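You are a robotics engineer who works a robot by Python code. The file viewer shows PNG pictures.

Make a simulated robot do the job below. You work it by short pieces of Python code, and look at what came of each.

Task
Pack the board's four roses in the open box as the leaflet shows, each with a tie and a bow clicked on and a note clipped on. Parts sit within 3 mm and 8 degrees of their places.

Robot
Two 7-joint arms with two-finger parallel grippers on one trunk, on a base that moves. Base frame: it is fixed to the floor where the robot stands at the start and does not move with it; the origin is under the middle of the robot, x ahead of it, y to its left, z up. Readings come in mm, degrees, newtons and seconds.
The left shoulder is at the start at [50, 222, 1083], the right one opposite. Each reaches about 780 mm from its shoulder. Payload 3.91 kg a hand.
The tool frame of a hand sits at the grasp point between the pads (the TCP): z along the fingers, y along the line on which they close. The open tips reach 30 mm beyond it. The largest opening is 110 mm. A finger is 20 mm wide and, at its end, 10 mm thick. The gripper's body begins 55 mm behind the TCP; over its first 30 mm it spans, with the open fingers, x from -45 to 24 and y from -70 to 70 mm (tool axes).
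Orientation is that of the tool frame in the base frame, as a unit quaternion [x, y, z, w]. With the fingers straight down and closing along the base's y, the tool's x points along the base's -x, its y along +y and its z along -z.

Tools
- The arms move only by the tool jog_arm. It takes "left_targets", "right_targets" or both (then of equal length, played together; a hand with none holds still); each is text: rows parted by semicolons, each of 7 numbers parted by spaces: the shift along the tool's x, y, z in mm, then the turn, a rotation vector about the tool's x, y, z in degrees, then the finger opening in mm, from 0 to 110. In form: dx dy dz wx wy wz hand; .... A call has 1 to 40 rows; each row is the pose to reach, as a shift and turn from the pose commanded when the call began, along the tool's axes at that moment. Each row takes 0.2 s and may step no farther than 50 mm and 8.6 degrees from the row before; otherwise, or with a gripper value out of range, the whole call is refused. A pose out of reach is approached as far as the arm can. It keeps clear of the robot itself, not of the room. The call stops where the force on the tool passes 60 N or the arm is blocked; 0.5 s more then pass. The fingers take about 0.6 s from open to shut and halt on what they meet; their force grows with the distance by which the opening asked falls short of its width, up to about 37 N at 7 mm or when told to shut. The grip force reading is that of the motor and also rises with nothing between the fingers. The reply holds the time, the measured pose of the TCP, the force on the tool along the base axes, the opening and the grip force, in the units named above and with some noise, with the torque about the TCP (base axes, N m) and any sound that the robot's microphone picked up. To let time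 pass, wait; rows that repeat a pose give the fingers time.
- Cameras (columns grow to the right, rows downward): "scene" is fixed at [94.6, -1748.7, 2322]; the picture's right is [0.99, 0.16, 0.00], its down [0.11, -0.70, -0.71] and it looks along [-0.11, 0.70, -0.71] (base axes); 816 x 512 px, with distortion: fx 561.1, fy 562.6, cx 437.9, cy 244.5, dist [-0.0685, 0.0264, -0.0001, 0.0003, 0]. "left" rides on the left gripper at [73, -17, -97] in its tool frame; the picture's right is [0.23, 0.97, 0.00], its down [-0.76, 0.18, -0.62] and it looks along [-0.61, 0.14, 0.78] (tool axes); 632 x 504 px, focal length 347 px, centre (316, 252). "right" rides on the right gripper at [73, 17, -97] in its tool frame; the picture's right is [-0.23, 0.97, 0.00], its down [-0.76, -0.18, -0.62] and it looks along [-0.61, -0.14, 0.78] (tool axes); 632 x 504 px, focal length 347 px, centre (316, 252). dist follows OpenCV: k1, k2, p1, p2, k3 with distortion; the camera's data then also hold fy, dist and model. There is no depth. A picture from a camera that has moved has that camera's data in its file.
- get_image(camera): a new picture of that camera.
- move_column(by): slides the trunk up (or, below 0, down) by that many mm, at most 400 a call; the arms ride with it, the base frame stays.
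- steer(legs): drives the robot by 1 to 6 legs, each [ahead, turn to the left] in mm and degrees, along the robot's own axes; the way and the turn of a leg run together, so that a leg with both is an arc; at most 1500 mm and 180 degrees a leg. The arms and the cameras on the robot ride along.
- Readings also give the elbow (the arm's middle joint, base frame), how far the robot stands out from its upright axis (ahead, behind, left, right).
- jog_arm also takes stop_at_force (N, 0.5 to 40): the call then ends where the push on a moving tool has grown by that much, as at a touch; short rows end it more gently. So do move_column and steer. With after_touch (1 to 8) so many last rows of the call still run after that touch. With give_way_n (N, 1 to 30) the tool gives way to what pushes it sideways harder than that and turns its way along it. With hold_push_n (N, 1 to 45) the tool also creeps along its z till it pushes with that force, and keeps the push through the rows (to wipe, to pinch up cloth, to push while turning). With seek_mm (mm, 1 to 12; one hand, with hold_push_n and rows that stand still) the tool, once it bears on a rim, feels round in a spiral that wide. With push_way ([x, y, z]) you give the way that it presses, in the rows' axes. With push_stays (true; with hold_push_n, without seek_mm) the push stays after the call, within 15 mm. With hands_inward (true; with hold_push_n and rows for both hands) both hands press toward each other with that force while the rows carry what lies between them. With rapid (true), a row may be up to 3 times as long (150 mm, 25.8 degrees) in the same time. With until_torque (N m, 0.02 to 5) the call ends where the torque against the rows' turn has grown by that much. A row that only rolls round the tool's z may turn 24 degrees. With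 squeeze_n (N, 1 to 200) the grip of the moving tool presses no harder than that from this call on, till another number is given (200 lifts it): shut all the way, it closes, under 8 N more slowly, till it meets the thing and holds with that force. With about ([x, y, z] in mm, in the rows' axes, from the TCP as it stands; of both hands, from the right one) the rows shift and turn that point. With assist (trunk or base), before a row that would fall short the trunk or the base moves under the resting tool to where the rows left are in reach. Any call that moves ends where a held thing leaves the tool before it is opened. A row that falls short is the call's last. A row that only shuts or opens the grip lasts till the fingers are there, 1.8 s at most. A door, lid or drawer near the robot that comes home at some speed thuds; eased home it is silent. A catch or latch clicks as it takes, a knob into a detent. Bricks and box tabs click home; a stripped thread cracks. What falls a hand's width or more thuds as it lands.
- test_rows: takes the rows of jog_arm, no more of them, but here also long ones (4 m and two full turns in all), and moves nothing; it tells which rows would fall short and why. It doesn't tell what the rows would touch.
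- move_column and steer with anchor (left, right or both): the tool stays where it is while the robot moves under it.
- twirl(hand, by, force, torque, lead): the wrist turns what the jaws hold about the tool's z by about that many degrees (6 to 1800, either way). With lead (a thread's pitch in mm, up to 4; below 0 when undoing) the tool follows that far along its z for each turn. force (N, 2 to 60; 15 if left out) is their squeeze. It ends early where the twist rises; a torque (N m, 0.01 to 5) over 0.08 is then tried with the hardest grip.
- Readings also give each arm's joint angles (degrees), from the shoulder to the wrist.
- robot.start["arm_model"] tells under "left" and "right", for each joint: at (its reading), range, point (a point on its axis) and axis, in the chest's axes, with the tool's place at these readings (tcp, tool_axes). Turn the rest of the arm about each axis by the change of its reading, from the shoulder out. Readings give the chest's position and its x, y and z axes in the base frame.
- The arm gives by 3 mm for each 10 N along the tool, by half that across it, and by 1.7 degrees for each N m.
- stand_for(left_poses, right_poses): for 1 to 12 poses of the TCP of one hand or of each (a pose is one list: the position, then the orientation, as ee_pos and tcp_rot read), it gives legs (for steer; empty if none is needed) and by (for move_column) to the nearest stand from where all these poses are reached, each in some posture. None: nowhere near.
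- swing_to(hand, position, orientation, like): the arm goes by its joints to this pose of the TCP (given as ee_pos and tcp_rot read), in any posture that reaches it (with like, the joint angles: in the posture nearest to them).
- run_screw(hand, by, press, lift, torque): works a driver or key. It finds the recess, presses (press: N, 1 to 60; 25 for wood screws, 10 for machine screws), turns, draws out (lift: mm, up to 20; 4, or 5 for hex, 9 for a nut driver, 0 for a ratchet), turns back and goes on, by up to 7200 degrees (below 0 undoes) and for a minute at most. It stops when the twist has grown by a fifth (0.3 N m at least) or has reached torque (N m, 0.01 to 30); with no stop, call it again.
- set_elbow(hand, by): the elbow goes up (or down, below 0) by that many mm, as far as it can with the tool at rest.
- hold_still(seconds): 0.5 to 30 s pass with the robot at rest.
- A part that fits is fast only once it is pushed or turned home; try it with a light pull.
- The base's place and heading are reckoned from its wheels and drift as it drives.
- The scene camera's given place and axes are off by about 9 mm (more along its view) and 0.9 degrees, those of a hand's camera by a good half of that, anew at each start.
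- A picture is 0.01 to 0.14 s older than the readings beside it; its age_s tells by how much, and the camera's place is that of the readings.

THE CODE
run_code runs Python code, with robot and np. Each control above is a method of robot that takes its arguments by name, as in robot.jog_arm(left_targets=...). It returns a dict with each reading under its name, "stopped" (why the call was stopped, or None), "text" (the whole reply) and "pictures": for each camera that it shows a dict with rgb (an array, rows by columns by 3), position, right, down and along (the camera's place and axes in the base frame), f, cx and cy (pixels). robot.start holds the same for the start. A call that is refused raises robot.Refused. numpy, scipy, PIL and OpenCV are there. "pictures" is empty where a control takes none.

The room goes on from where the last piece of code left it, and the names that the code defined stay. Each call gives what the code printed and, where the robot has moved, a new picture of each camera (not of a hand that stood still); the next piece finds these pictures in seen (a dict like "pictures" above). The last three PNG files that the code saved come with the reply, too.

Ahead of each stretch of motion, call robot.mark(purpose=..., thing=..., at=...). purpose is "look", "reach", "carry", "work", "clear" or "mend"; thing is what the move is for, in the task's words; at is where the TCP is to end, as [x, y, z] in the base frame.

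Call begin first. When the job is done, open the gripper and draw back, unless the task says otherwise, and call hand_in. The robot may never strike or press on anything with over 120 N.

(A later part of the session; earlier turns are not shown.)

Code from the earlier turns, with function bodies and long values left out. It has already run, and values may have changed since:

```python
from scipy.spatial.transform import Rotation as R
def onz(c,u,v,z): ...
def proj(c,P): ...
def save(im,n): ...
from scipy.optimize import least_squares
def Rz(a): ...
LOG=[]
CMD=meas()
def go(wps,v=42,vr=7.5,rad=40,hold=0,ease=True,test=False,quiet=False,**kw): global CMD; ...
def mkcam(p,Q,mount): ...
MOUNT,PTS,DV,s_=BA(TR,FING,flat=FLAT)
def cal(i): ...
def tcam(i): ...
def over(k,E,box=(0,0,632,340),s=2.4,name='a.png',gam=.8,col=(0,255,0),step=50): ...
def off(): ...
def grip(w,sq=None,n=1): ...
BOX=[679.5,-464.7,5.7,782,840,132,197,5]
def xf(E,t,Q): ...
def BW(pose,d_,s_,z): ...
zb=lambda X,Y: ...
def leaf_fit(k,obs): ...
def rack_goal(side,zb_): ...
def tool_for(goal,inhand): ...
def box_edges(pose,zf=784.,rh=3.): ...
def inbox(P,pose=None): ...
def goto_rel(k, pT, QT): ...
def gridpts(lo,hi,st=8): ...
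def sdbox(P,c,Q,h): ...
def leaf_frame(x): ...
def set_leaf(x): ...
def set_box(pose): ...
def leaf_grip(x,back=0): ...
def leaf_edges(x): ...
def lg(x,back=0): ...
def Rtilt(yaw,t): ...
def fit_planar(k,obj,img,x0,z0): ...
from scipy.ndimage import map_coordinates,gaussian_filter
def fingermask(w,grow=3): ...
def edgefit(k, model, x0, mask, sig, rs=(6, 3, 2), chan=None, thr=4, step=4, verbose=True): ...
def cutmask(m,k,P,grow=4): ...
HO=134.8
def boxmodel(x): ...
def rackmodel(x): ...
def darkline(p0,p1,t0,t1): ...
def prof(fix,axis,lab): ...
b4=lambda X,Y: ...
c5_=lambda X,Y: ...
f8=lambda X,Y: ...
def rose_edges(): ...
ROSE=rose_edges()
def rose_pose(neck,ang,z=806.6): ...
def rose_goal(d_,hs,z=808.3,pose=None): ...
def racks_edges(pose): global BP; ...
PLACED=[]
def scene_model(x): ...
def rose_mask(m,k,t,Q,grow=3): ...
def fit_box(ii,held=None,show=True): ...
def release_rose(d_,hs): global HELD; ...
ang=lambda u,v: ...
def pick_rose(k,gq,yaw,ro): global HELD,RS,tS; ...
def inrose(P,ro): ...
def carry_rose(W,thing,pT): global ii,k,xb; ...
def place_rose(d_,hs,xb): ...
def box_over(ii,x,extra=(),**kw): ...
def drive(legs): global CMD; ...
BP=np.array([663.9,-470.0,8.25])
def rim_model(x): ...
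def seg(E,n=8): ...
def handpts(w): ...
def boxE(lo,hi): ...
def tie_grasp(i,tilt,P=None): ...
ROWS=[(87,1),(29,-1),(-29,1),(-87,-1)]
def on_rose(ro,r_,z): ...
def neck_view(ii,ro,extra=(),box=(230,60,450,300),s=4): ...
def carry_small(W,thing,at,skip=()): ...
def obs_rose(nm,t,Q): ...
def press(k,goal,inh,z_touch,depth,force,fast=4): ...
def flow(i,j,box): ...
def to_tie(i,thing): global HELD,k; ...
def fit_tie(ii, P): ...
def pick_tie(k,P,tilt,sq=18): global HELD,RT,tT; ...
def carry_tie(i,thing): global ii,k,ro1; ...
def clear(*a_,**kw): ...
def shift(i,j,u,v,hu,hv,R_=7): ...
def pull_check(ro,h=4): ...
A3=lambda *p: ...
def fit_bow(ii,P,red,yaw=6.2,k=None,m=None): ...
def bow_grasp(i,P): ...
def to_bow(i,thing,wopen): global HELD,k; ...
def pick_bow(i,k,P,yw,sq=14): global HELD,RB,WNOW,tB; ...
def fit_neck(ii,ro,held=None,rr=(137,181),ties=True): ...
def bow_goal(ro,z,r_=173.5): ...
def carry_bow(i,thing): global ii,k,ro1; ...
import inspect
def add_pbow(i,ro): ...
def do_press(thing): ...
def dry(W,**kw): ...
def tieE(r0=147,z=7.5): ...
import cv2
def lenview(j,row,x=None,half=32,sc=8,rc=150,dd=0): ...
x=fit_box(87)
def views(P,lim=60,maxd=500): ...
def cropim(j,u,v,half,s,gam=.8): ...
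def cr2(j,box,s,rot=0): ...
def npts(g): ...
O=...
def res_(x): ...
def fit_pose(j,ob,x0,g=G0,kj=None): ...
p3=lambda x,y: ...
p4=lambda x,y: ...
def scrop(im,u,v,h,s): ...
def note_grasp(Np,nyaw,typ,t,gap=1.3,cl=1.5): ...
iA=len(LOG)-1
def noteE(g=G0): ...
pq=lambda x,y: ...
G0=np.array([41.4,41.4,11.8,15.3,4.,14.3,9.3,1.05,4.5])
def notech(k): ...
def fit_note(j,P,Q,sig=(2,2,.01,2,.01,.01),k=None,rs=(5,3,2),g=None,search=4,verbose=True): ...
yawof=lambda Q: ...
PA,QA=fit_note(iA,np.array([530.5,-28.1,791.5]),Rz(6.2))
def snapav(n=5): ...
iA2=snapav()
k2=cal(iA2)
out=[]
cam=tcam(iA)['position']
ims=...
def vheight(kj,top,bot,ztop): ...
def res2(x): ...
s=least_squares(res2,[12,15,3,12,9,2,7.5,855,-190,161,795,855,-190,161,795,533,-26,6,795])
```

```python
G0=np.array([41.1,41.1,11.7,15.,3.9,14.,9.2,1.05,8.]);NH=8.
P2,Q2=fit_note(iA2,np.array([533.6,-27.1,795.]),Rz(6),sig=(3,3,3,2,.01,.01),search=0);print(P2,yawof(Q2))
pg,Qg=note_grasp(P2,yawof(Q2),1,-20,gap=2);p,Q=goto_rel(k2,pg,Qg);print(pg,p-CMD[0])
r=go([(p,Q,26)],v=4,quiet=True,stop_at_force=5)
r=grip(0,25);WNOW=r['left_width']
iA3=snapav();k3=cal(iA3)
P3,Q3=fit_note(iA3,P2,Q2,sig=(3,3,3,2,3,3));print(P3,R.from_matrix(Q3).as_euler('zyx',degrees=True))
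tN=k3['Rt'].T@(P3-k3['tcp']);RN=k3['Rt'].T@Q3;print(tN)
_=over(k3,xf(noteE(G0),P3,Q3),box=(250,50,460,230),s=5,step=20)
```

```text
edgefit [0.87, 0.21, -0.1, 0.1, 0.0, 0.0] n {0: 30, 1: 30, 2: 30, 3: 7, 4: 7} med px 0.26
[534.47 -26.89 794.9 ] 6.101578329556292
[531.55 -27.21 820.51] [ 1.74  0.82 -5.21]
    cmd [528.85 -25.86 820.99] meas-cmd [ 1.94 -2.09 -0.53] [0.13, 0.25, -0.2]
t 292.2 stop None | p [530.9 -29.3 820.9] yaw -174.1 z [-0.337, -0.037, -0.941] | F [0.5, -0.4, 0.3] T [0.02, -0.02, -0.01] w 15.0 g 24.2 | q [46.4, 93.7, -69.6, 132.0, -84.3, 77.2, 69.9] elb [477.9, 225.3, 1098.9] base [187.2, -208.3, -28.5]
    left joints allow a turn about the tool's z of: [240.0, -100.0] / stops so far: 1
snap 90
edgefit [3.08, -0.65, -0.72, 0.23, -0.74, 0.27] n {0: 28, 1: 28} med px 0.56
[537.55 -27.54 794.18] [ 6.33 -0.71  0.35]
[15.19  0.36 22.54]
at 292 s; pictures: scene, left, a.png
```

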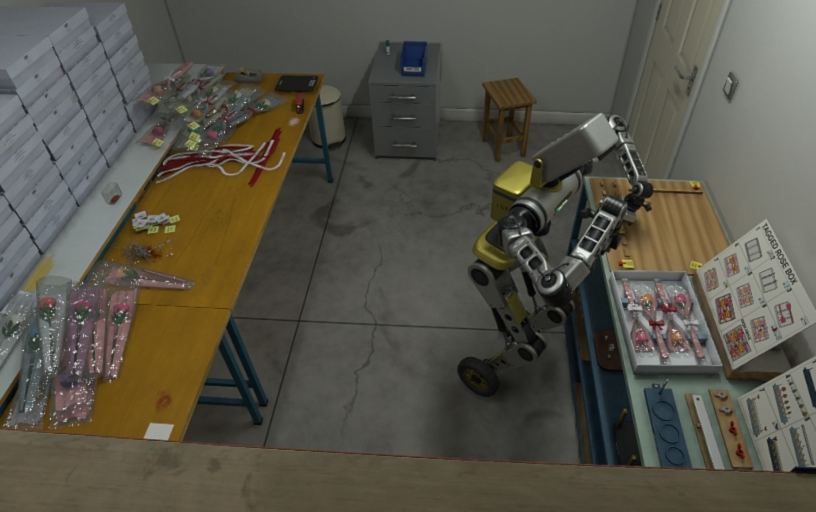

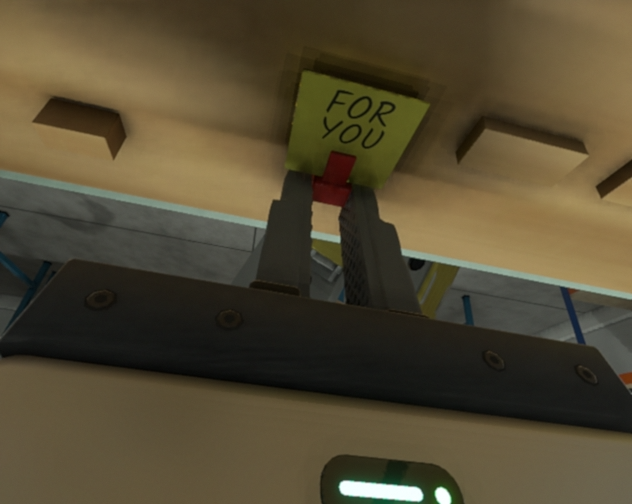

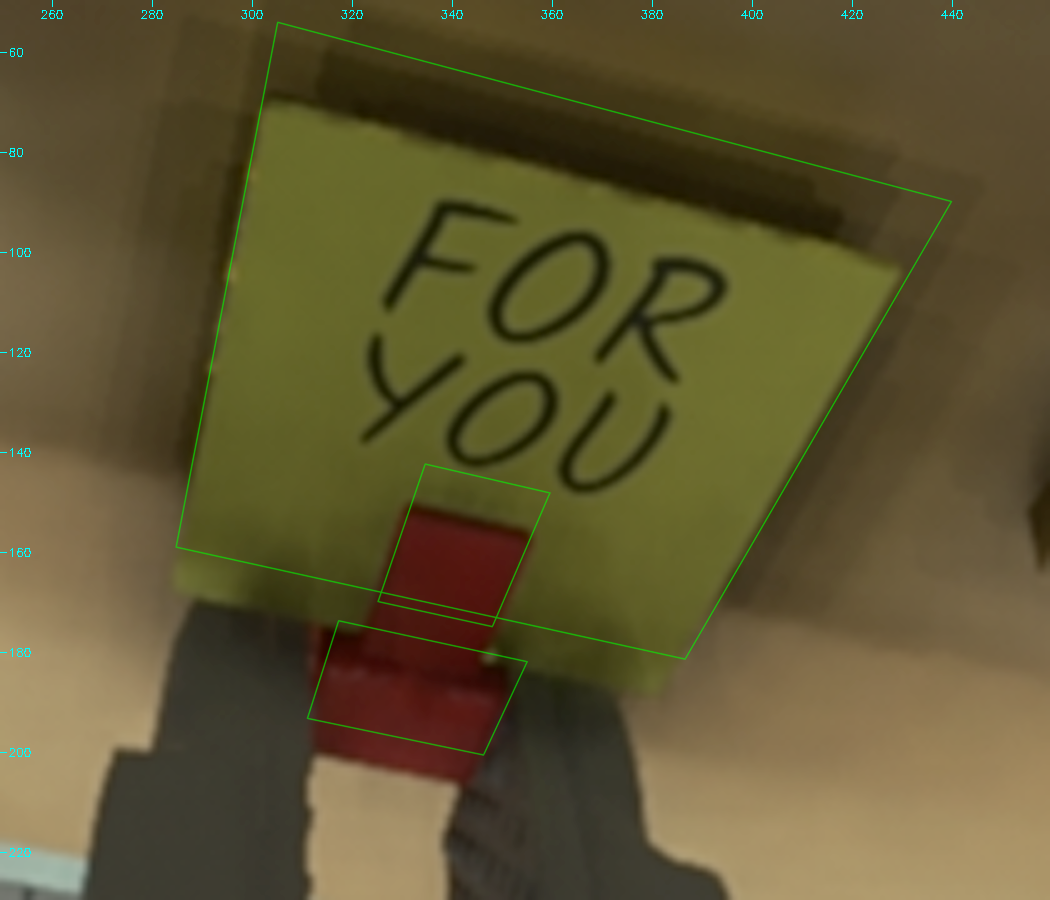

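```python
src=inspect.getsource(fit_note).replace("search=4,verbose=True):","search=4,verbose=True,nomask=False):").replace("ch=notech(k);","m=np.ones_like(m) if nomask else m;ch=notech(k);")
exec(src);FITNOTE_SRC=src
P3,Q3=fit_note(iA3,P2,Q2,sig=(3,3,3,2,3,3),search=0,nomask=True);print(P3,R.from_matrix(Q3).as_euler('zyx',degrees=True))
tN=k3['Rt'].T@(P3-k3['tcp']);RN=k3['Rt'].T@Q3;print(tN, k2['Rt'].T@(P2-k2['tcp']))
_=over(k3,xf(noteE(G0),P3,Q3),box=(250,50,460,230),s=5,step=20)
# earlier views of the mouths
for row in ROWS:
    t,Q=rose_goal(*row,810.3);print(row,[o for o in views(t+[0,0,20],maxd=420) if o[0]>=26])
```

```text
edgefit [-1.21, -0.93, -0.19, -0.83, 0.7, 1.88] n {0: 29, 1: 30, 2: 30, 3: 7, 4: 5} med px 0.36
[533.26 -27.83 794.7 ] [5.26 0.88 1.81]
[10.98  0.19 23.51] [15.03 -0.37 27.33]
(87, 1) [(30, 12, 306, 301, [0.41, 0.76, -0.51]), (41, 348, 66, 192, [-0.18, 0.07, -0.98])]
(29, -1) []
(-29, 1) [(41, 490, 195, 241, [-0.62, -0.02, -0.78])]
(-87, -1) []
at 292 s; pictures: a.png
```

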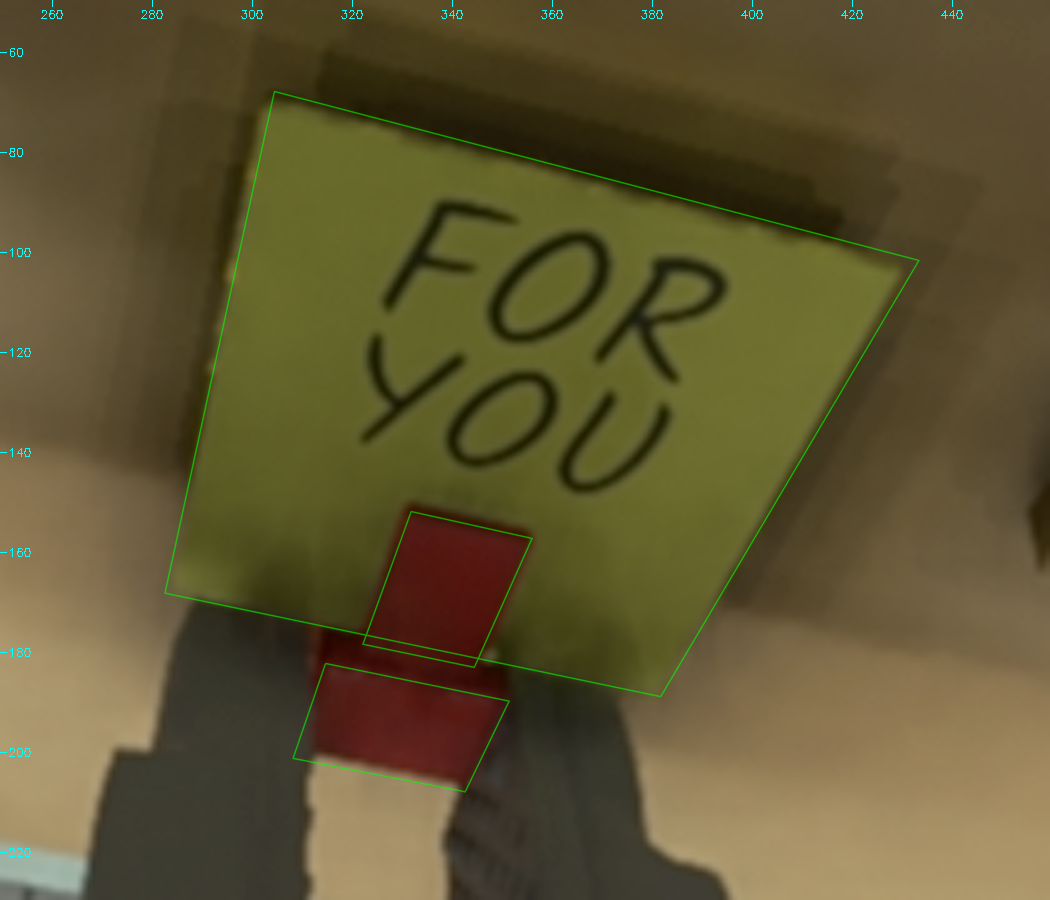

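```python
def notech(k):
    rgb=k['rgb'].astype(float);return (1.5*rgb[...,1]-.6*rgb[...,0]-.8*rgb[...,2])*1.5
G0=np.array([40.2,40.2,11.7,15.,3.9,14.,9.2,1.05,8.])
for j in (iA,iA2,iA3):
    kj=cal(j);Pj,Qj=fit_note(j,P2,Q2,sig=(3,3,3,2,3,3),search=0,nomask=True);print(Pj,R.from_matrix(Qj).as_euler('zyx',degrees=True),kj['Rt'].T@(Pj-kj['tcp']))
P3,Q3=Pj,Qj
_=over(k3,xf(noteE(G0),P3,Q3),box=(250,50,460,230),s=5,step=20)
x41=fit_box(41);E=[]
for row in ((87,1),(-29,1)):E+=xf(ROSE,*rose_goal(*row,810.3,x41[:3]))
a=over(cal(41),E,box=(280,0,600,270),s=3,step=20,name=None,gam=1.3);b=over(cal(41),[],box=(280,0,600,270),s=3,step=20,name=None,gam=1.3)
save(np.hstack([a,b]),'b.png')
```

```text
edgefit [-0.29, -0.06, 1.2, -0.16, 0.63, 0.02] n {0: 30, 1: 30, 2: 30, 3: 7, 4: 7} med px 0.07
[534.18 -26.95 796.09] [ 5.94  0.63 -0.04] [16.61 -2.3  64.78]
edgefit [0.25, 0.08, 0.13, -0.23, 0.56, 0.28] n {0: 30, 1: 30, 2: 30, 3: 7, 4: 7} med px 0.09
[534.72 -26.82 795.03] [5.87 0.59 0.22] [15.22 -0.43 27.12]
edgefit [-0.26, -0.69, 0.63, 0.13, 0.52, 0.34] n {0: 30, 1: 30, 2: 30, 3: 7, 4: 7} med px 0.15
[534.21 -27.58 795.53] [6.23 0.56 0.28] [11.61  0.04 22.41]
edgefit [664.85, -471.06, 8.36, -0.41] n {0: 17, 1: 32, 10: 3, 11: 3, 13: 6, 14: 2, 16: 1} med px 0.08
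at 292 s; pictures: a.png, b.png
```

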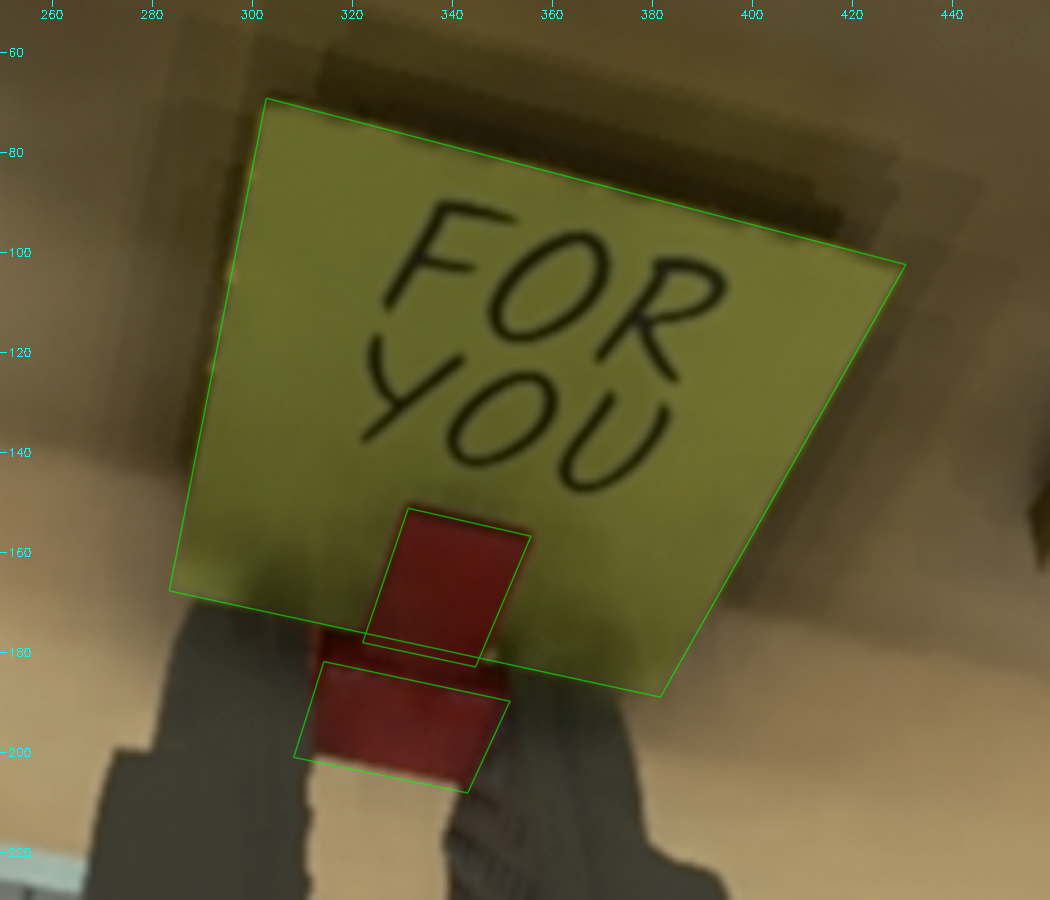

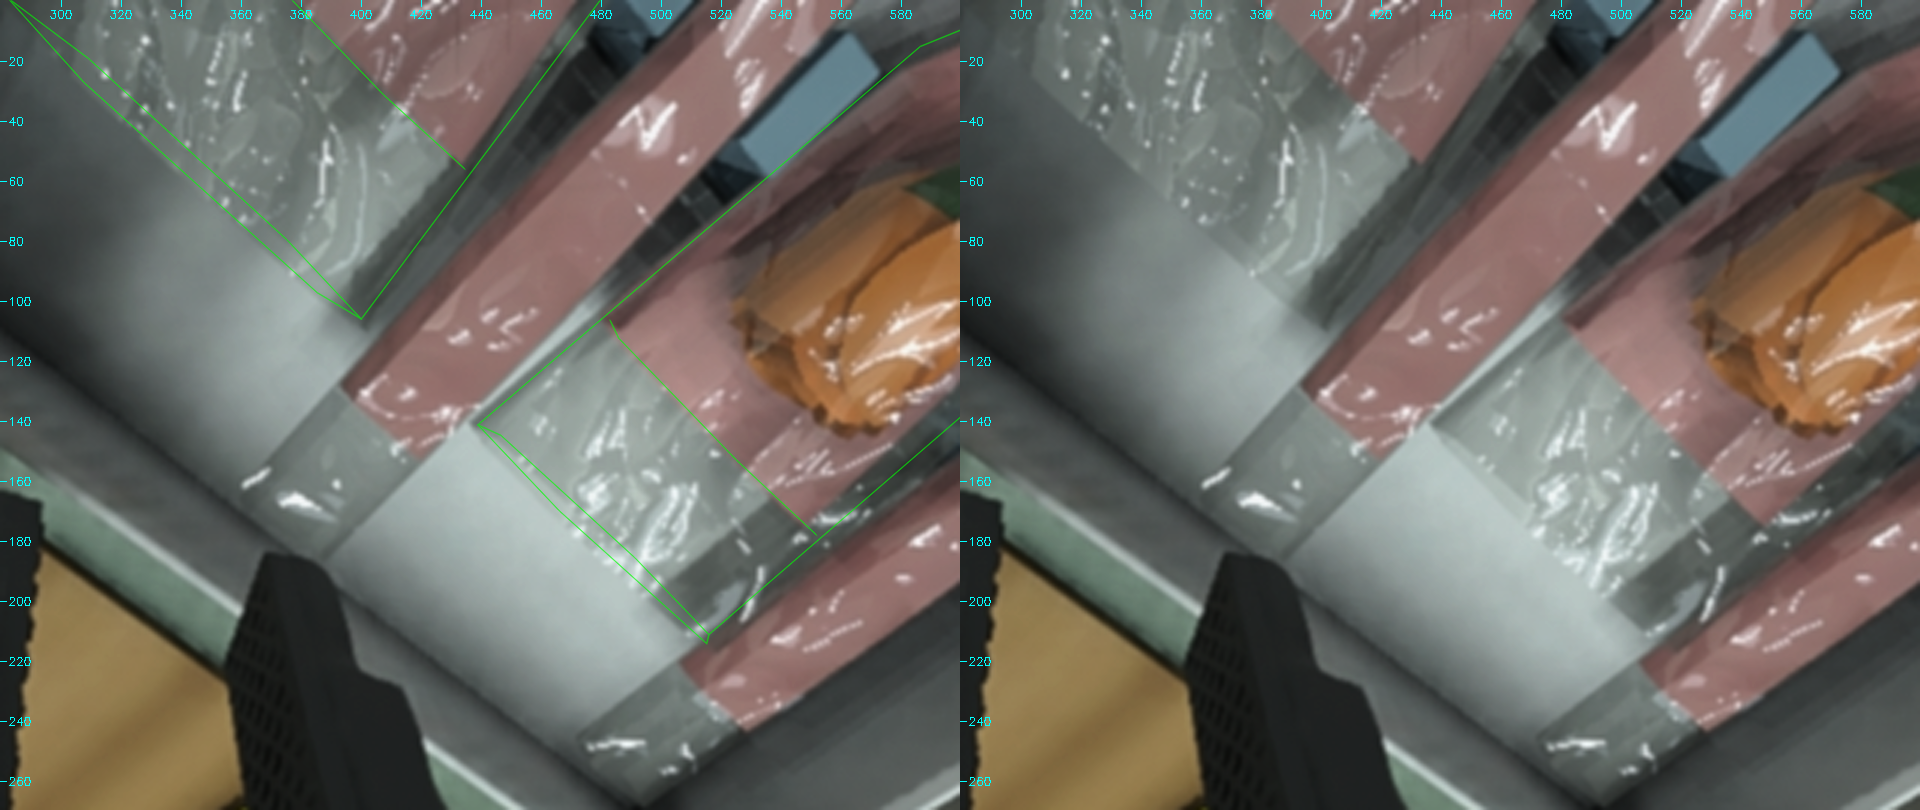

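```python
tN=k3['Rt'].T@(P3-k3['tcp']);RN=k3['Rt'].T@Rz(yawof(Q3))
NOTEP=np.vstack([gridpts((0,-20,-1),(40,20,0),4),gridpts((-12,-7.5,-8),(0,7.5,4),3),gridpts((0,-4.6,-8),(14,4.6,1),3)])
HELD=NOTEP@RN.T+tN
def note_goal(ro,z,back=0):
    p=ro[0]-ro[1][:,0]*back;return np.array([p[0],p[1],z]),ro[1]
ro=rose_goal(-29,1,810.3);pT,QT=tool_for(note_goal(ro,857,30),(tN,RN));print(pT,QT[:,2])
W=[(CMD[0]+[0,0,35],None,None),([560,-120,885],Rtilt(150,-20),None),(pT+[-4,25,6],QT,None),(pT,QT,None)]
ii=carry_small(W,'note onto the near orange rose',tool_for(note_goal(ro,831.5,0),(tN,RN))[0])
ii=snapav();k=cal(ii)
Pn,Qn=fit_note(ii,k['tcp']+k['Rt']@tN,k['Rt']@RN,sig=(3,3,3,2,3,3),search=0,nomask=True);print(Pn,R.from_matrix(Qn).as_euler('zyx',degrees=True),k['Rt'].T@(Pn-k['tcp']))
_=over(k,xf(ROSE,*ro)+xf(noteE(G0),Pn,Qn),box=(150,0,550,260),s=3.5,step=20)
```

```text
[ 609.69 -297.72  882.02] [-0.05  0.34 -0.94]
clearance {'load-box left': (17.7, 0.97), 'hand-box left': (20.0, 0.97), 'load-placed4_0': (24.5, 1.0)}
t 295.9 stop None | p [ 611.1 -299.5  882.1] yaw 97.6 z [-0.056, 0.331, -0.942] | F [-0.5, -0.4, 0.1] T [-0.01, 0.0, -0.01] w 15.0 g 24.2 | q [92.2, 23.9, -98.8, 92.3, -83.1, 100.9, 14.2] elb [629.9, -75.1, 1098.9] base [187.2, -208.3, -28.5]
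    left joints allow a turn about the tool's z of: [180.0, -160.0] / stops so far: 1
    cmd [ 609.69 -297.72  882.02] meas-cmd [ 0.76 -1.    0.39] [-0.38, 0.44, -0.25]
snap 91
snap 92
edgefit [-0.55, 1.07, -1.41, 0.01, 1.02, -0.16] n {0: 30, 1: 30, 2: 30, 3: 7, 4: 7} med px 0.14
[ 610.12 -301.07  856.  ] [-81.99   0.66   0.6 ] [11.01  0.44 24.12]
at 296 s; pictures: scene, left, a.png
```

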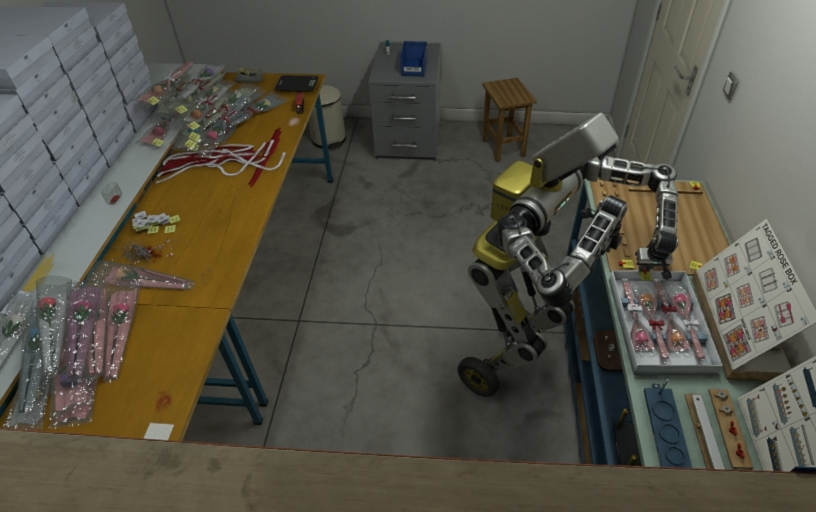

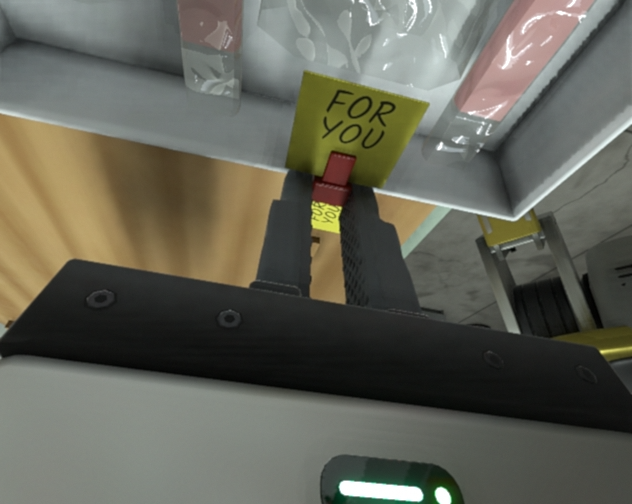

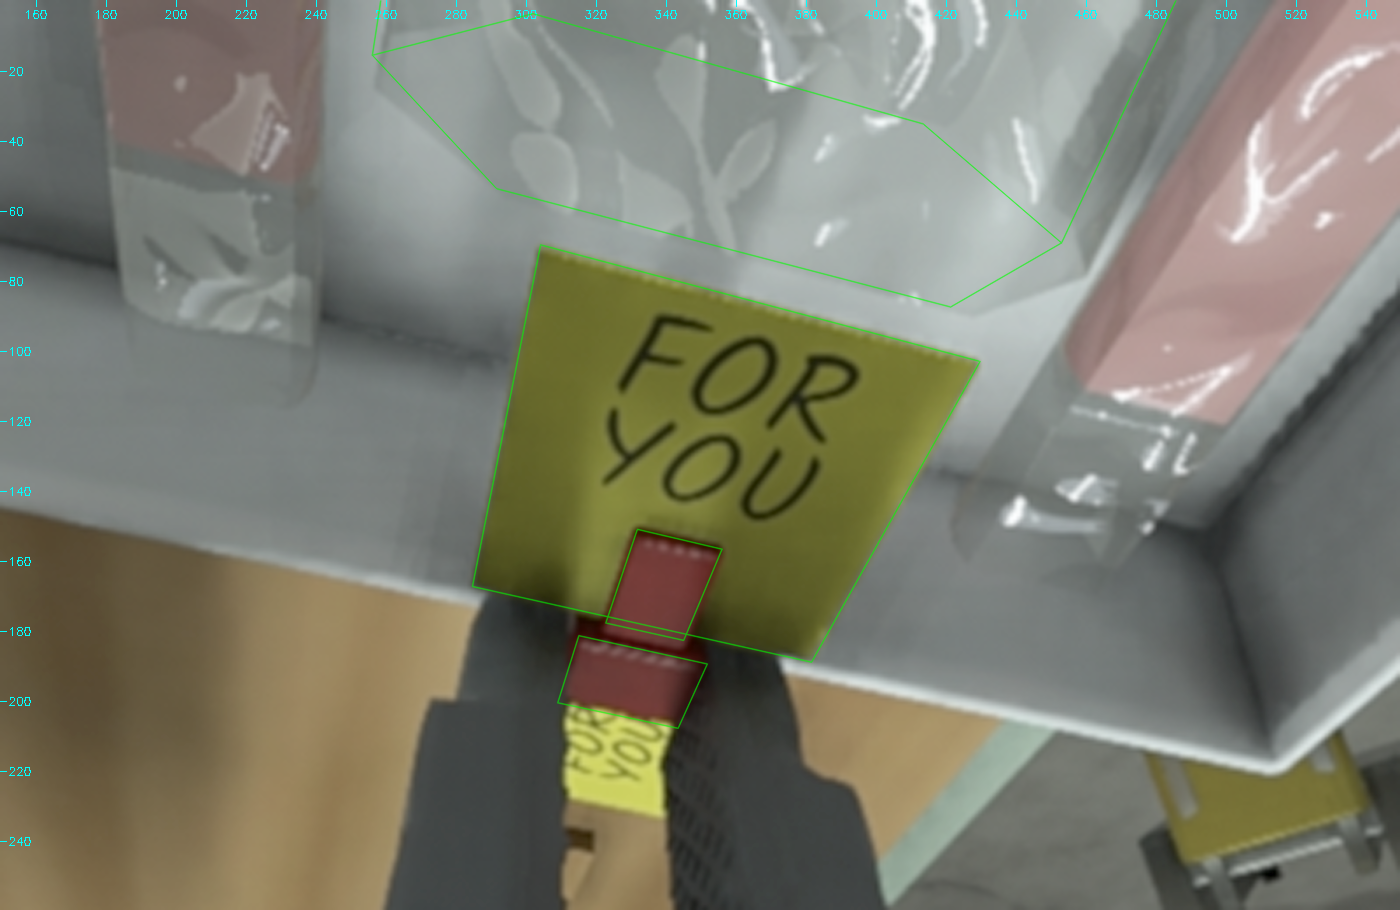

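```python
def enh(kj,box,s,sigma=10,gain=6,name=None,E=()):
    g=kj['rgb'].astype(float);m=g.mean(2);lo=cv2.medianBlur(kj['rgb'].mean(2).astype(np.uint8),2*sigma+1).astype(float)
    o=np.clip(128+(gaussian_filter(m,.5)-lo)*gain,0,255).astype(np.uint8)
    return over(dict(kj,rgb=np.dstack([o]*3)),list(E),box=box,s=s,step=10,gam=1,name=name)
ii2=snapav(12);k=cal(ii2);ii=ii2
a=enh(k,(240,0,490,110),7,sigma=12,gain=7);
kk=dict(k,rgb=np.clip((k['rgb'].astype(float)-100)*2.6,0,255).astype(np.uint8));b=over(kk,[],box=(240,0,490,110),s=7,step=10,gam=1,name=None)
save(np.vstack([a,b]),'a.png')
x=fit_box(ii);box_over(ii,x,name='b.png')
```

```text
snap 93
Traceback (most recent call last):
  File "code134", line 9, in <module>
    x=fit_box(ii);box_over(ii,x,name='b.png')
  File "code55", line 18, in fit_box
    for t,Q in PLACED:m=rose_mask(m,k,t,Q)
                        ~~~~~~~~~^^^^^^^^^
  File "code55", line 13, in rose_mask
    m=cutmask(m,k,ROSEP[(ROSEP[:,0]>=r0)&(ROSEP[:,0]<=r1)]@Q.T+t,grow)
  File "code46", line 38, in cutmask
    m=m.copy();P=P[(P-k['position'])@k['along']>15];t=np.zeros_like(m);cv2.fillConvexPoly(t,cv2.convexHull(proj(k,P).round().astype(np.int32)),1)
                                                                       ~~~~~~~~~~~~~~~~~~^^^^^^^^^^^^^^^^^^^^^^^^^^^^^^^^^^^^^^^^^^^^^^^^^^^^^^^^
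cv2.error: OpenCV(4.12.0) /io/opencv/modules/imgproc/src/drawing.cpp:2404: error: (-215:Assertion failed) points.checkVector(2, CV_32S) >= 0 in function 'fillConvexPoly'
at 296 s; pictures: a.png
```

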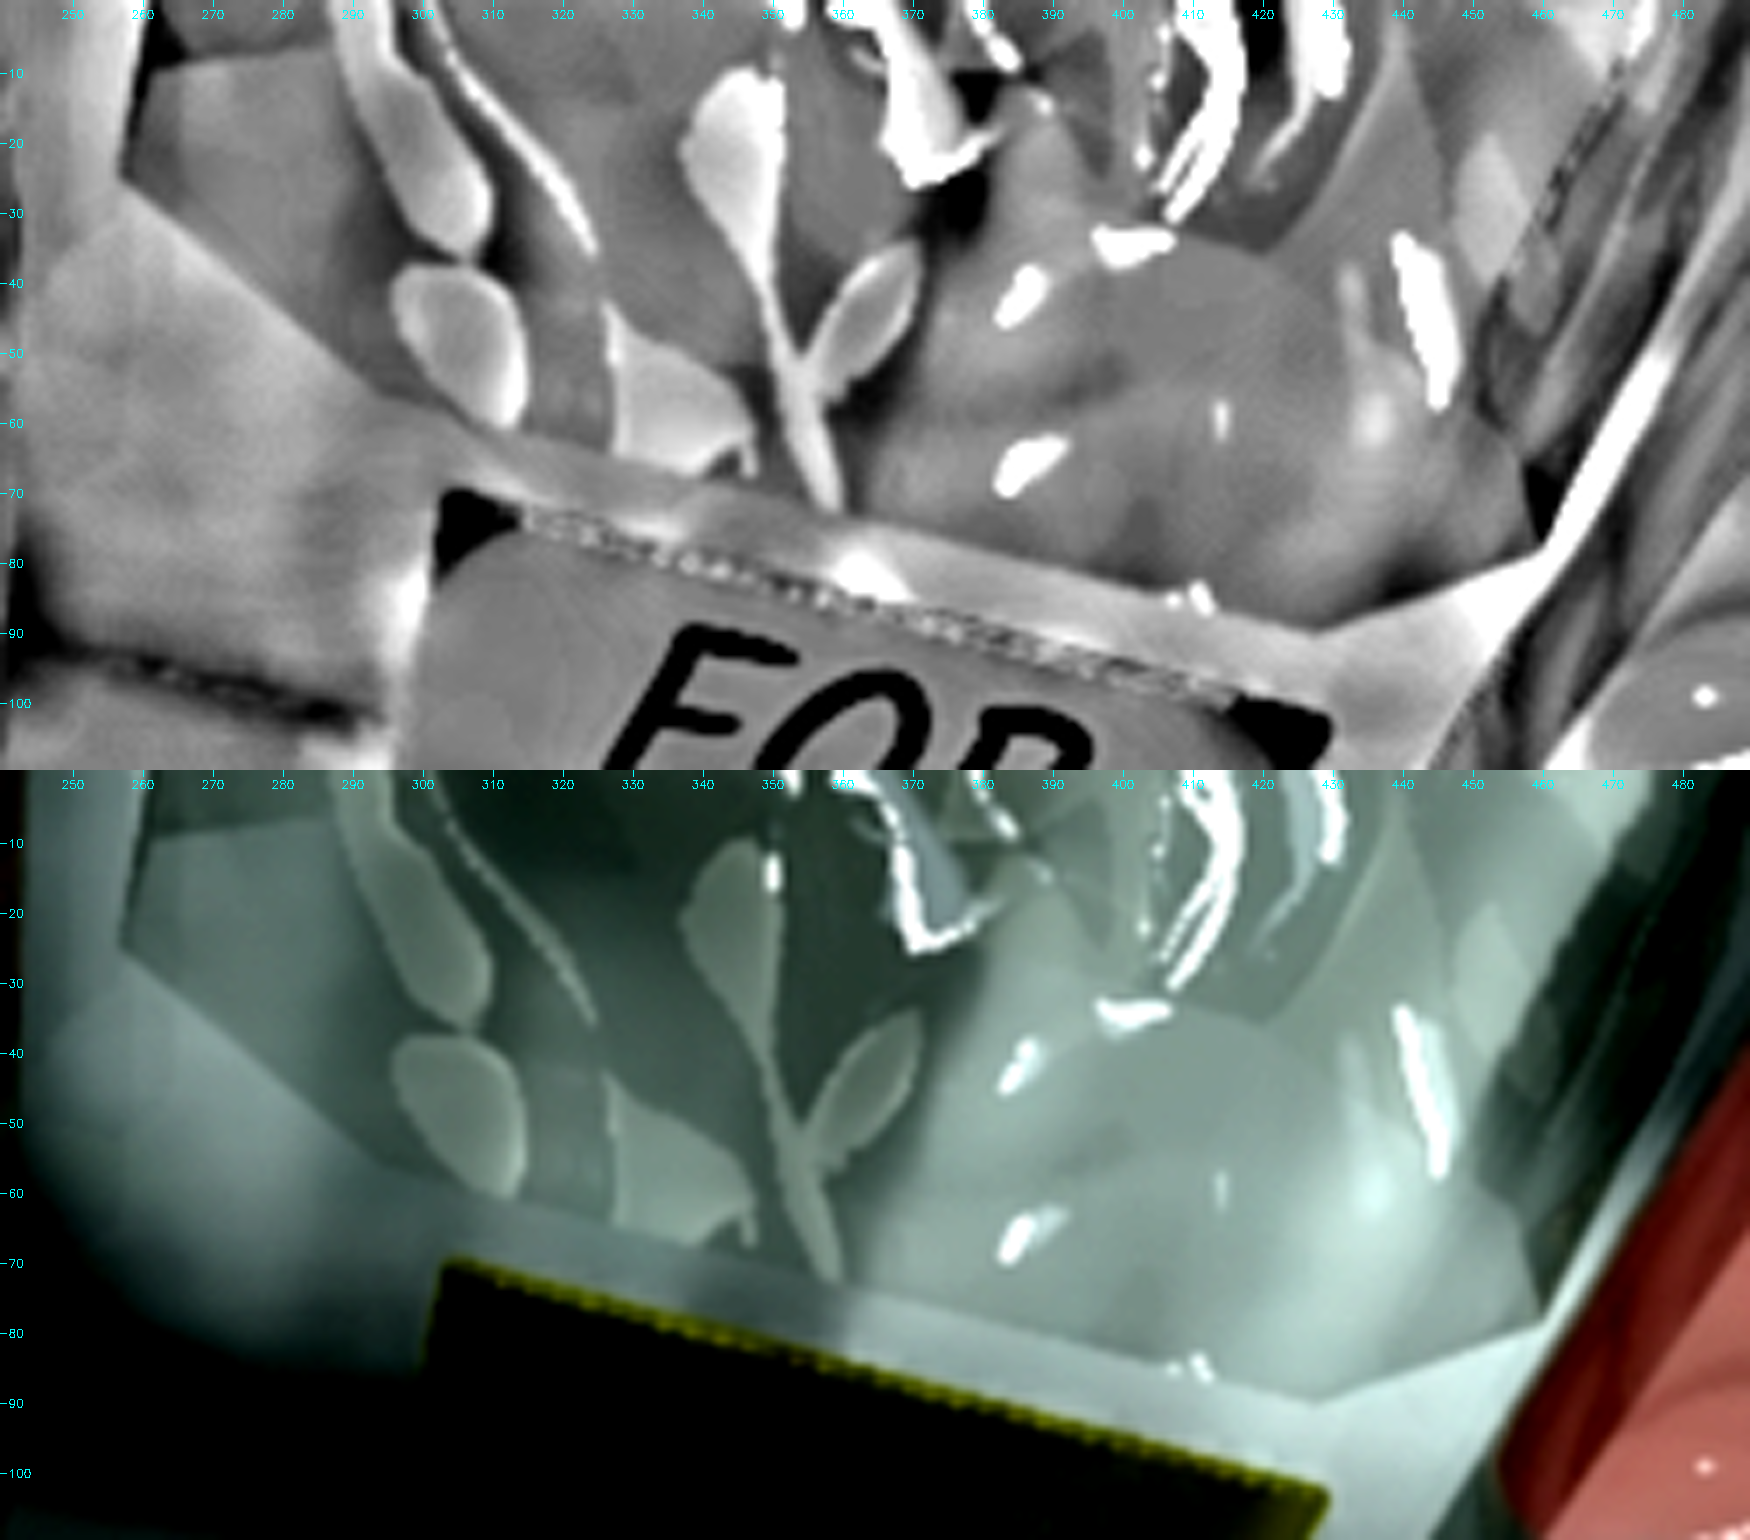

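```python
_cut0=cutmask
def cutmask(m,k,P,g):
    if ((P-k['position'])@k['along']>15).sum()<3:return m
    return _cut0(m,k,P,g)
def fit_box2(ii,inh=None):
    k=cal(ii);m=fingermask(LOG[ii]['w'])
    if inh is not None:m=cutmask(m,k,(NOTEP@inh[1].T+inh[0])@k['Rt'].T+k['tcp'],3)
    for t,Q in PLACED:m=rose_mask(m,k,t,Q)
    return edgefit(k,scene_model,[*BP,0],m,np.array([2,2,.3,1.]),rs=(4,3,2),step=2.5)
x=fit_box2(ii,(tN,RN));_=box_over(ii,x,name='b.png',box=(0,0,632,260))
obsM={(-1,'us'):(256.7,24.8),(-1,'ls'):(261.5,9.5),(-1,'t'):(293.5,56),(1,'t'):(428,90),(1,'us'):(460,78.3),(1,'b'):(420.5,35.7)}
def mouth_pts(g):
    w1,h1,w2,h2=g;return {'t':(w1,h1),'us':(w2,h2),'ls':(w2,-h2),'b':(w1,-h1)}
def resM(p,zb):
    d,s_,roll=p[:3];g=p[3:7];o=[];M=mouth_pts(g)
    for (sg,nm),uv in obsM.items():
        y,z=M[nm];y*=-sg;c,s2=np.cos(np.radians(roll)),np.sin(np.radians(roll))
        o+=list(proj(k,BW(x[:3],d+y*c-z*s2,s_,zb+g[1]+y*s2+z*c))[0]-uv)
    return o
for zb in (787.5,788.5,789.5,790.5):
    s=least_squares(resM,[-29,145,0,25,20,41,6],args=(zb,));print(zb,s.x,'top',zb+2*s.x[4],np.abs(s.fun).max())
```

```text
edgefit [662.78, -470.14, 8.22, 0.27] n {1: 23} med px 0.03
787.5 [-30.23 146.17   0.3   26.55  20.5   42.21   6.02] top 828.5058138586759 1.3039014626281755
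788.5 [-30.08 145.75   0.3   26.4   20.38  41.96   5.99] top 829.261740322487 1.3039015887246137
789.5 [-29.94 145.33   0.3   26.24  20.26  41.71   5.95] top 830.0176692563716 1.3038994595235636
790.5 [-29.8  144.91   0.3   26.08  20.14  41.46   5.92] top 830.7735958598764 1.303899655563498
at 296 s; pictures: b.png
```

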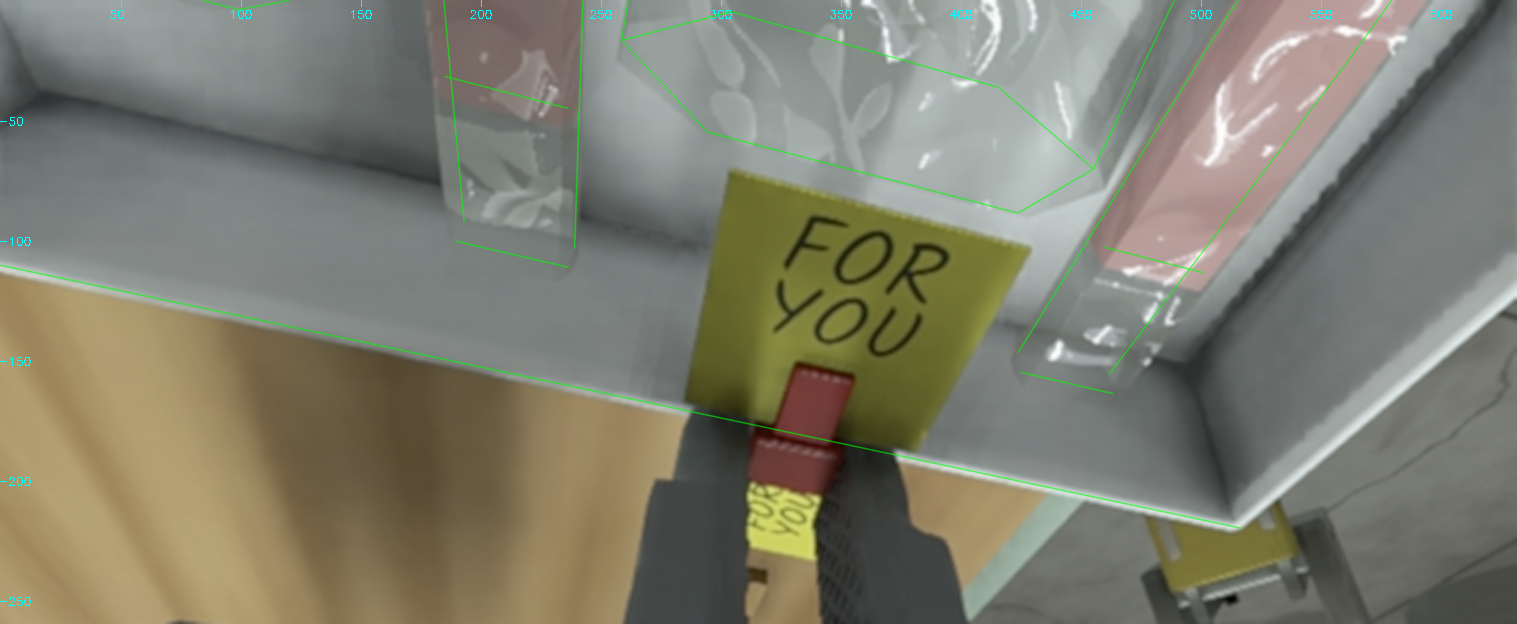

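```python
print(BOX,HO)
a=over(k,[],box=(460,110,560,235),s=7,step=10,gam=1,name=None);b=over(k,[],box=(0,0,100,125),s=7,step=10,gam=.7,name=None)
save(np.hstack([b,a]),'a.png')
a=over(cal(41),[],box=(195,60,275,140),s=9,step=10,gam=.8,name=None);b=over(cal(41),[],box=(470,240,550,320),s=9,step=10,gam=.8,name=None)
save(np.hstack([a,b]),'b.png')
```

```text
[679.5, -464.7, 5.7, 782, 840, 132, 197, 5] 134.8
at 296 s; pictures: a.png, b.png
```

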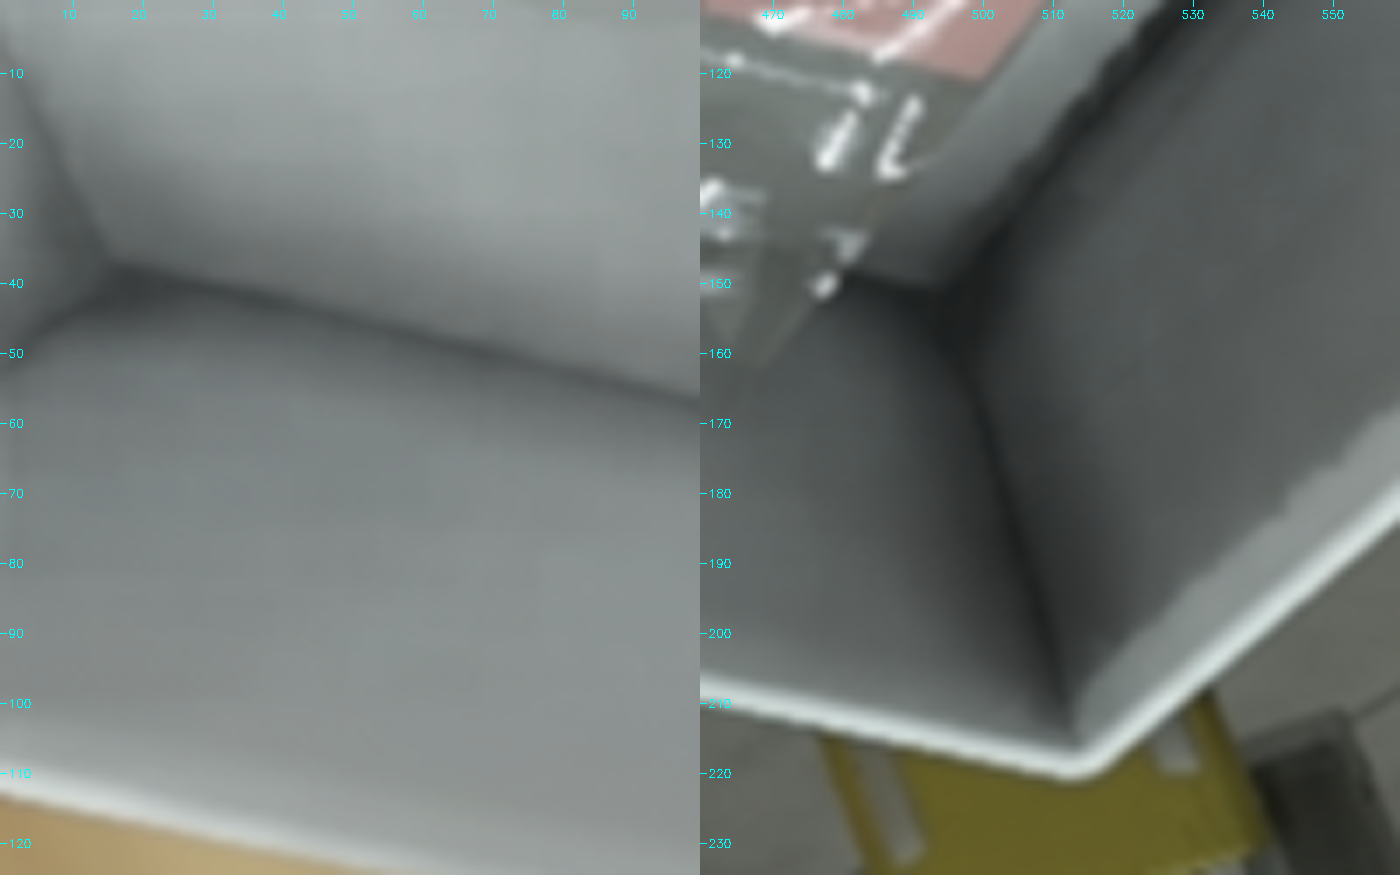

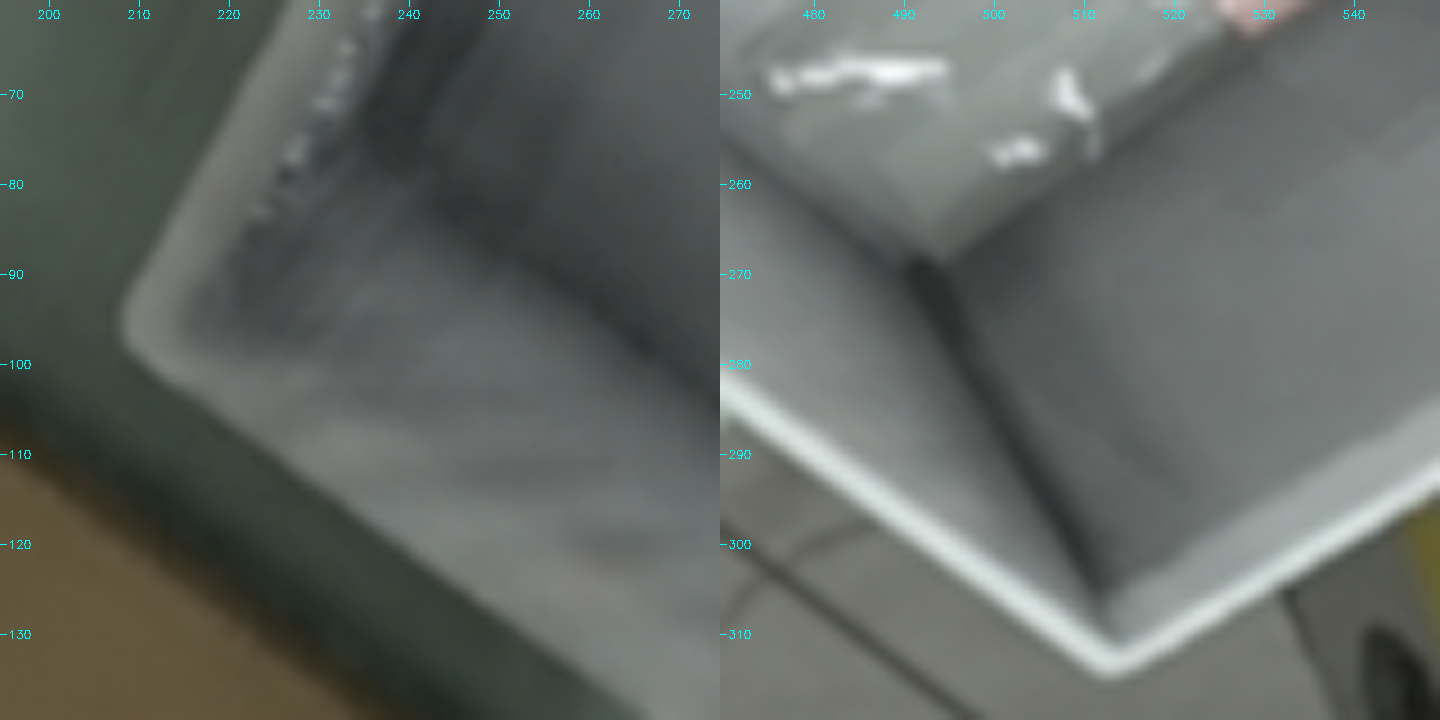

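```python
def tobox(pose,P):return np.r_[(Rz(pose[2]).T@(np.array(P)-[pose[0],pose[1],0]))[:2],P[2]]
k41=cal(41);dz=x41[3]
for nm,uv,z in (('rim far',(207,97),833.5),('rim near',(513,315.5),833.5),('rim mid',(266,139.5),833.5),('floor near',(492.3,268.5),782.7),('floor line',(274,102),782.7)):print(nm,tobox(x41,onz(k41,*uv,z+dz)))
def resB(p):
    o=[];pose=p[:3];dz=p[3];kk=mkcam(k['tcp'],R.from_rotvec(p[4:6].tolist()+[0],degrees=True).as_matrix()@k['Rt'],MOUNT)
    for P,uv in (((132.2,p[6],782.7),(15.5,37.3)),((-132.2,p[6],782.7),(494.5,151.5)),((-HO,p[7],833.5),(514.3,221.5))):o+=list((proj(kk,BW(pose,P[0],P[1],P[2]+dz))[0]-uv)/.7)
    o.append((tobox(pose,onz(kk,0,112.8,833.5+dz))[1]-p[7])/.4);o.append((tobox(pose,onz(kk,560,183.5,833.5+dz))[0]+HO)/.4)
    return o+[p[4]/.3,p[5]/.3,(p[6]-HLi)/.4,(p[7]-HLo)/.4,dz/1.2,(p[0]-663.5)/1.5,(p[1]+470.5)/1.5]
HLi=tobox(x41,onz(k41,492.3,268.5,782.7+dz))[1]/2+tobox(x41,onz(k41,274,102,782.7+dz))[1]/2;HLo=np.mean([tobox(x41,onz(k41,*uv,833.5+dz))[1] for uv in((207,97),(513,315.5),(266,139.5))]);print(HLi,HLo)
sB=least_squares(resB,[*BP,0,0,0,HLi,HLo]);print(sB.x,np.round(sB.fun,1))
k_=k;k=mkcam(k_['tcp'],R.from_rotvec(sB.x[4:6].tolist()+[0],degrees=True).as_matrix()@k_['Rt'],MOUNT);x=sB.x[:4]
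for zb in (787.5,788.5,789.5,790.5,791.5):
    s=least_squares(resM,[-29,145,0,25,20,41,6],args=(zb,));print(zb,s.x,'top',zb+2*s.x[4],'axis rel box',zb+s.x[4]-x[3],np.abs(s.fun).max())
k=k_
```

```text
rim far [134.63 199.76 833.09]
rim near [-134.62  200.61  833.09]
rim mid [ 99.11 200.05 833.09]
floor near [-132.73  195.12  782.29]
floor line [102.77 195.49 782.29]
195.30270510275813 200.14060735759062
[ 663.77 -469.91    8.21    1.25   -0.33   -0.01  196.03  199.46] [ 0.8 -1.6  0.1 -0.4  0.   0.5 -1.4 -0.5 -1.1 -0.   1.8 -1.7  1.   0.2
  0.4]
787.5 [-31.3  145.66   0.23  26.53  20.7   42.19   6.08] top 828.8964448725076 axis rel box 806.9448886908549 1.490351367713572
788.5 [-31.15 145.24   0.23  26.37  20.58  41.94   6.04] top 829.6508642948735 axis rel box 807.8220984020379 1.4903510702249605
789.5 [-31.01 144.83   0.23  26.22  20.45  41.69   6.01] top 830.4052859275789 axis rel box 808.6993092183906 1.4903479648531288
790.5 [-30.87 144.42   0.23  26.06  20.33  41.44   5.97] top 831.1597030543114 axis rel box 809.5765177817568 1.490350556517967
791.5 [-30.73 144.     0.23  25.9   20.21  41.19   5.94] top 831.9141241348583 axis rel box 810.4537283220303 1.4903482343202086
at 296 s; pictures: none, as the robot has not moved
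```

```python
tN=np.array([11.3,.25,23.2]);RN=k['Rt'].T@Qn;print(R.from_matrix(k['Rt']@RN).as_euler('zyx',degrees=True))
RN=k3['Rt'].T@R.from_euler('ZYX',[6.2,.4,.2],degrees=True).as_matrix()
mouth=(BW(x[:3],-30.8,144.2,831.5),Rz(8.2-90))
p,Q=goto_rel(k,*tool_for(note_goal(mouth,834.3,18.5),(tN,RN)));print(p-CMD[0],R.from_matrix(Q@CMD[1].T).as_rotvec(degrees=True))
r=go([(p+[0,0,7],Q,None),(p,Q,None)],v=8,rad=4,stop_at_force=4)
i1=snapav(10);k1=cal(i1)
def mouthE(g=(26,20.3,41.3,6)):
    w1,h1,w2,h2=g;P=[(w1,h1),(w2,h2),(w2,-h2),(w1,-h1),(-w1,-h1),(-w2,-h2),(-w2,h2),(-w1,h1)]
    return [(A3(0,P[i][0],P[i][1]-h1),A3(0,P[i-1][0],P[i-1][1]-h1)) for i in range(8)]
a=enh(k1,(220,30,480,200),5,sigma=12,gain=6,E=xf(mouthE(),*mouth));b=over(k1,[],box=(220,30,480,200),s=5,step=10,gam=1,name=None);save(np.vstack([a,b]),'a.png')
```

```text
[-81.99   0.66   0.6 ]
[ -0.45 -11.63 -22.47] [-0.04 -0.21  0.23]
t 297.6 stop None | p [ 610.3 -311.2  859.7] yaw 97.9 z [-0.048, 0.335, -0.941] | F [0.3, 0.2, 0.9] T [0.02, 0.01, -0.04] w 15.0 g 24.0 | q [89.9, 21.2, -100.0, 89.1, -85.2, 99.1, 14.1] elb [627.2, -91.1, 1086.7] base [187.2, -208.3, -28.5]
    left joints allow a turn about the tool's z of: [180.0, -160.0] / stops so far: 1
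    cmd [ 609.25 -309.36  859.55] meas-cmd [ 0.99 -1.21 -0.9 ] [-0.19, 0.22, -0.42]
snap 94
at 298 s; pictures: scene, left, a.png
```

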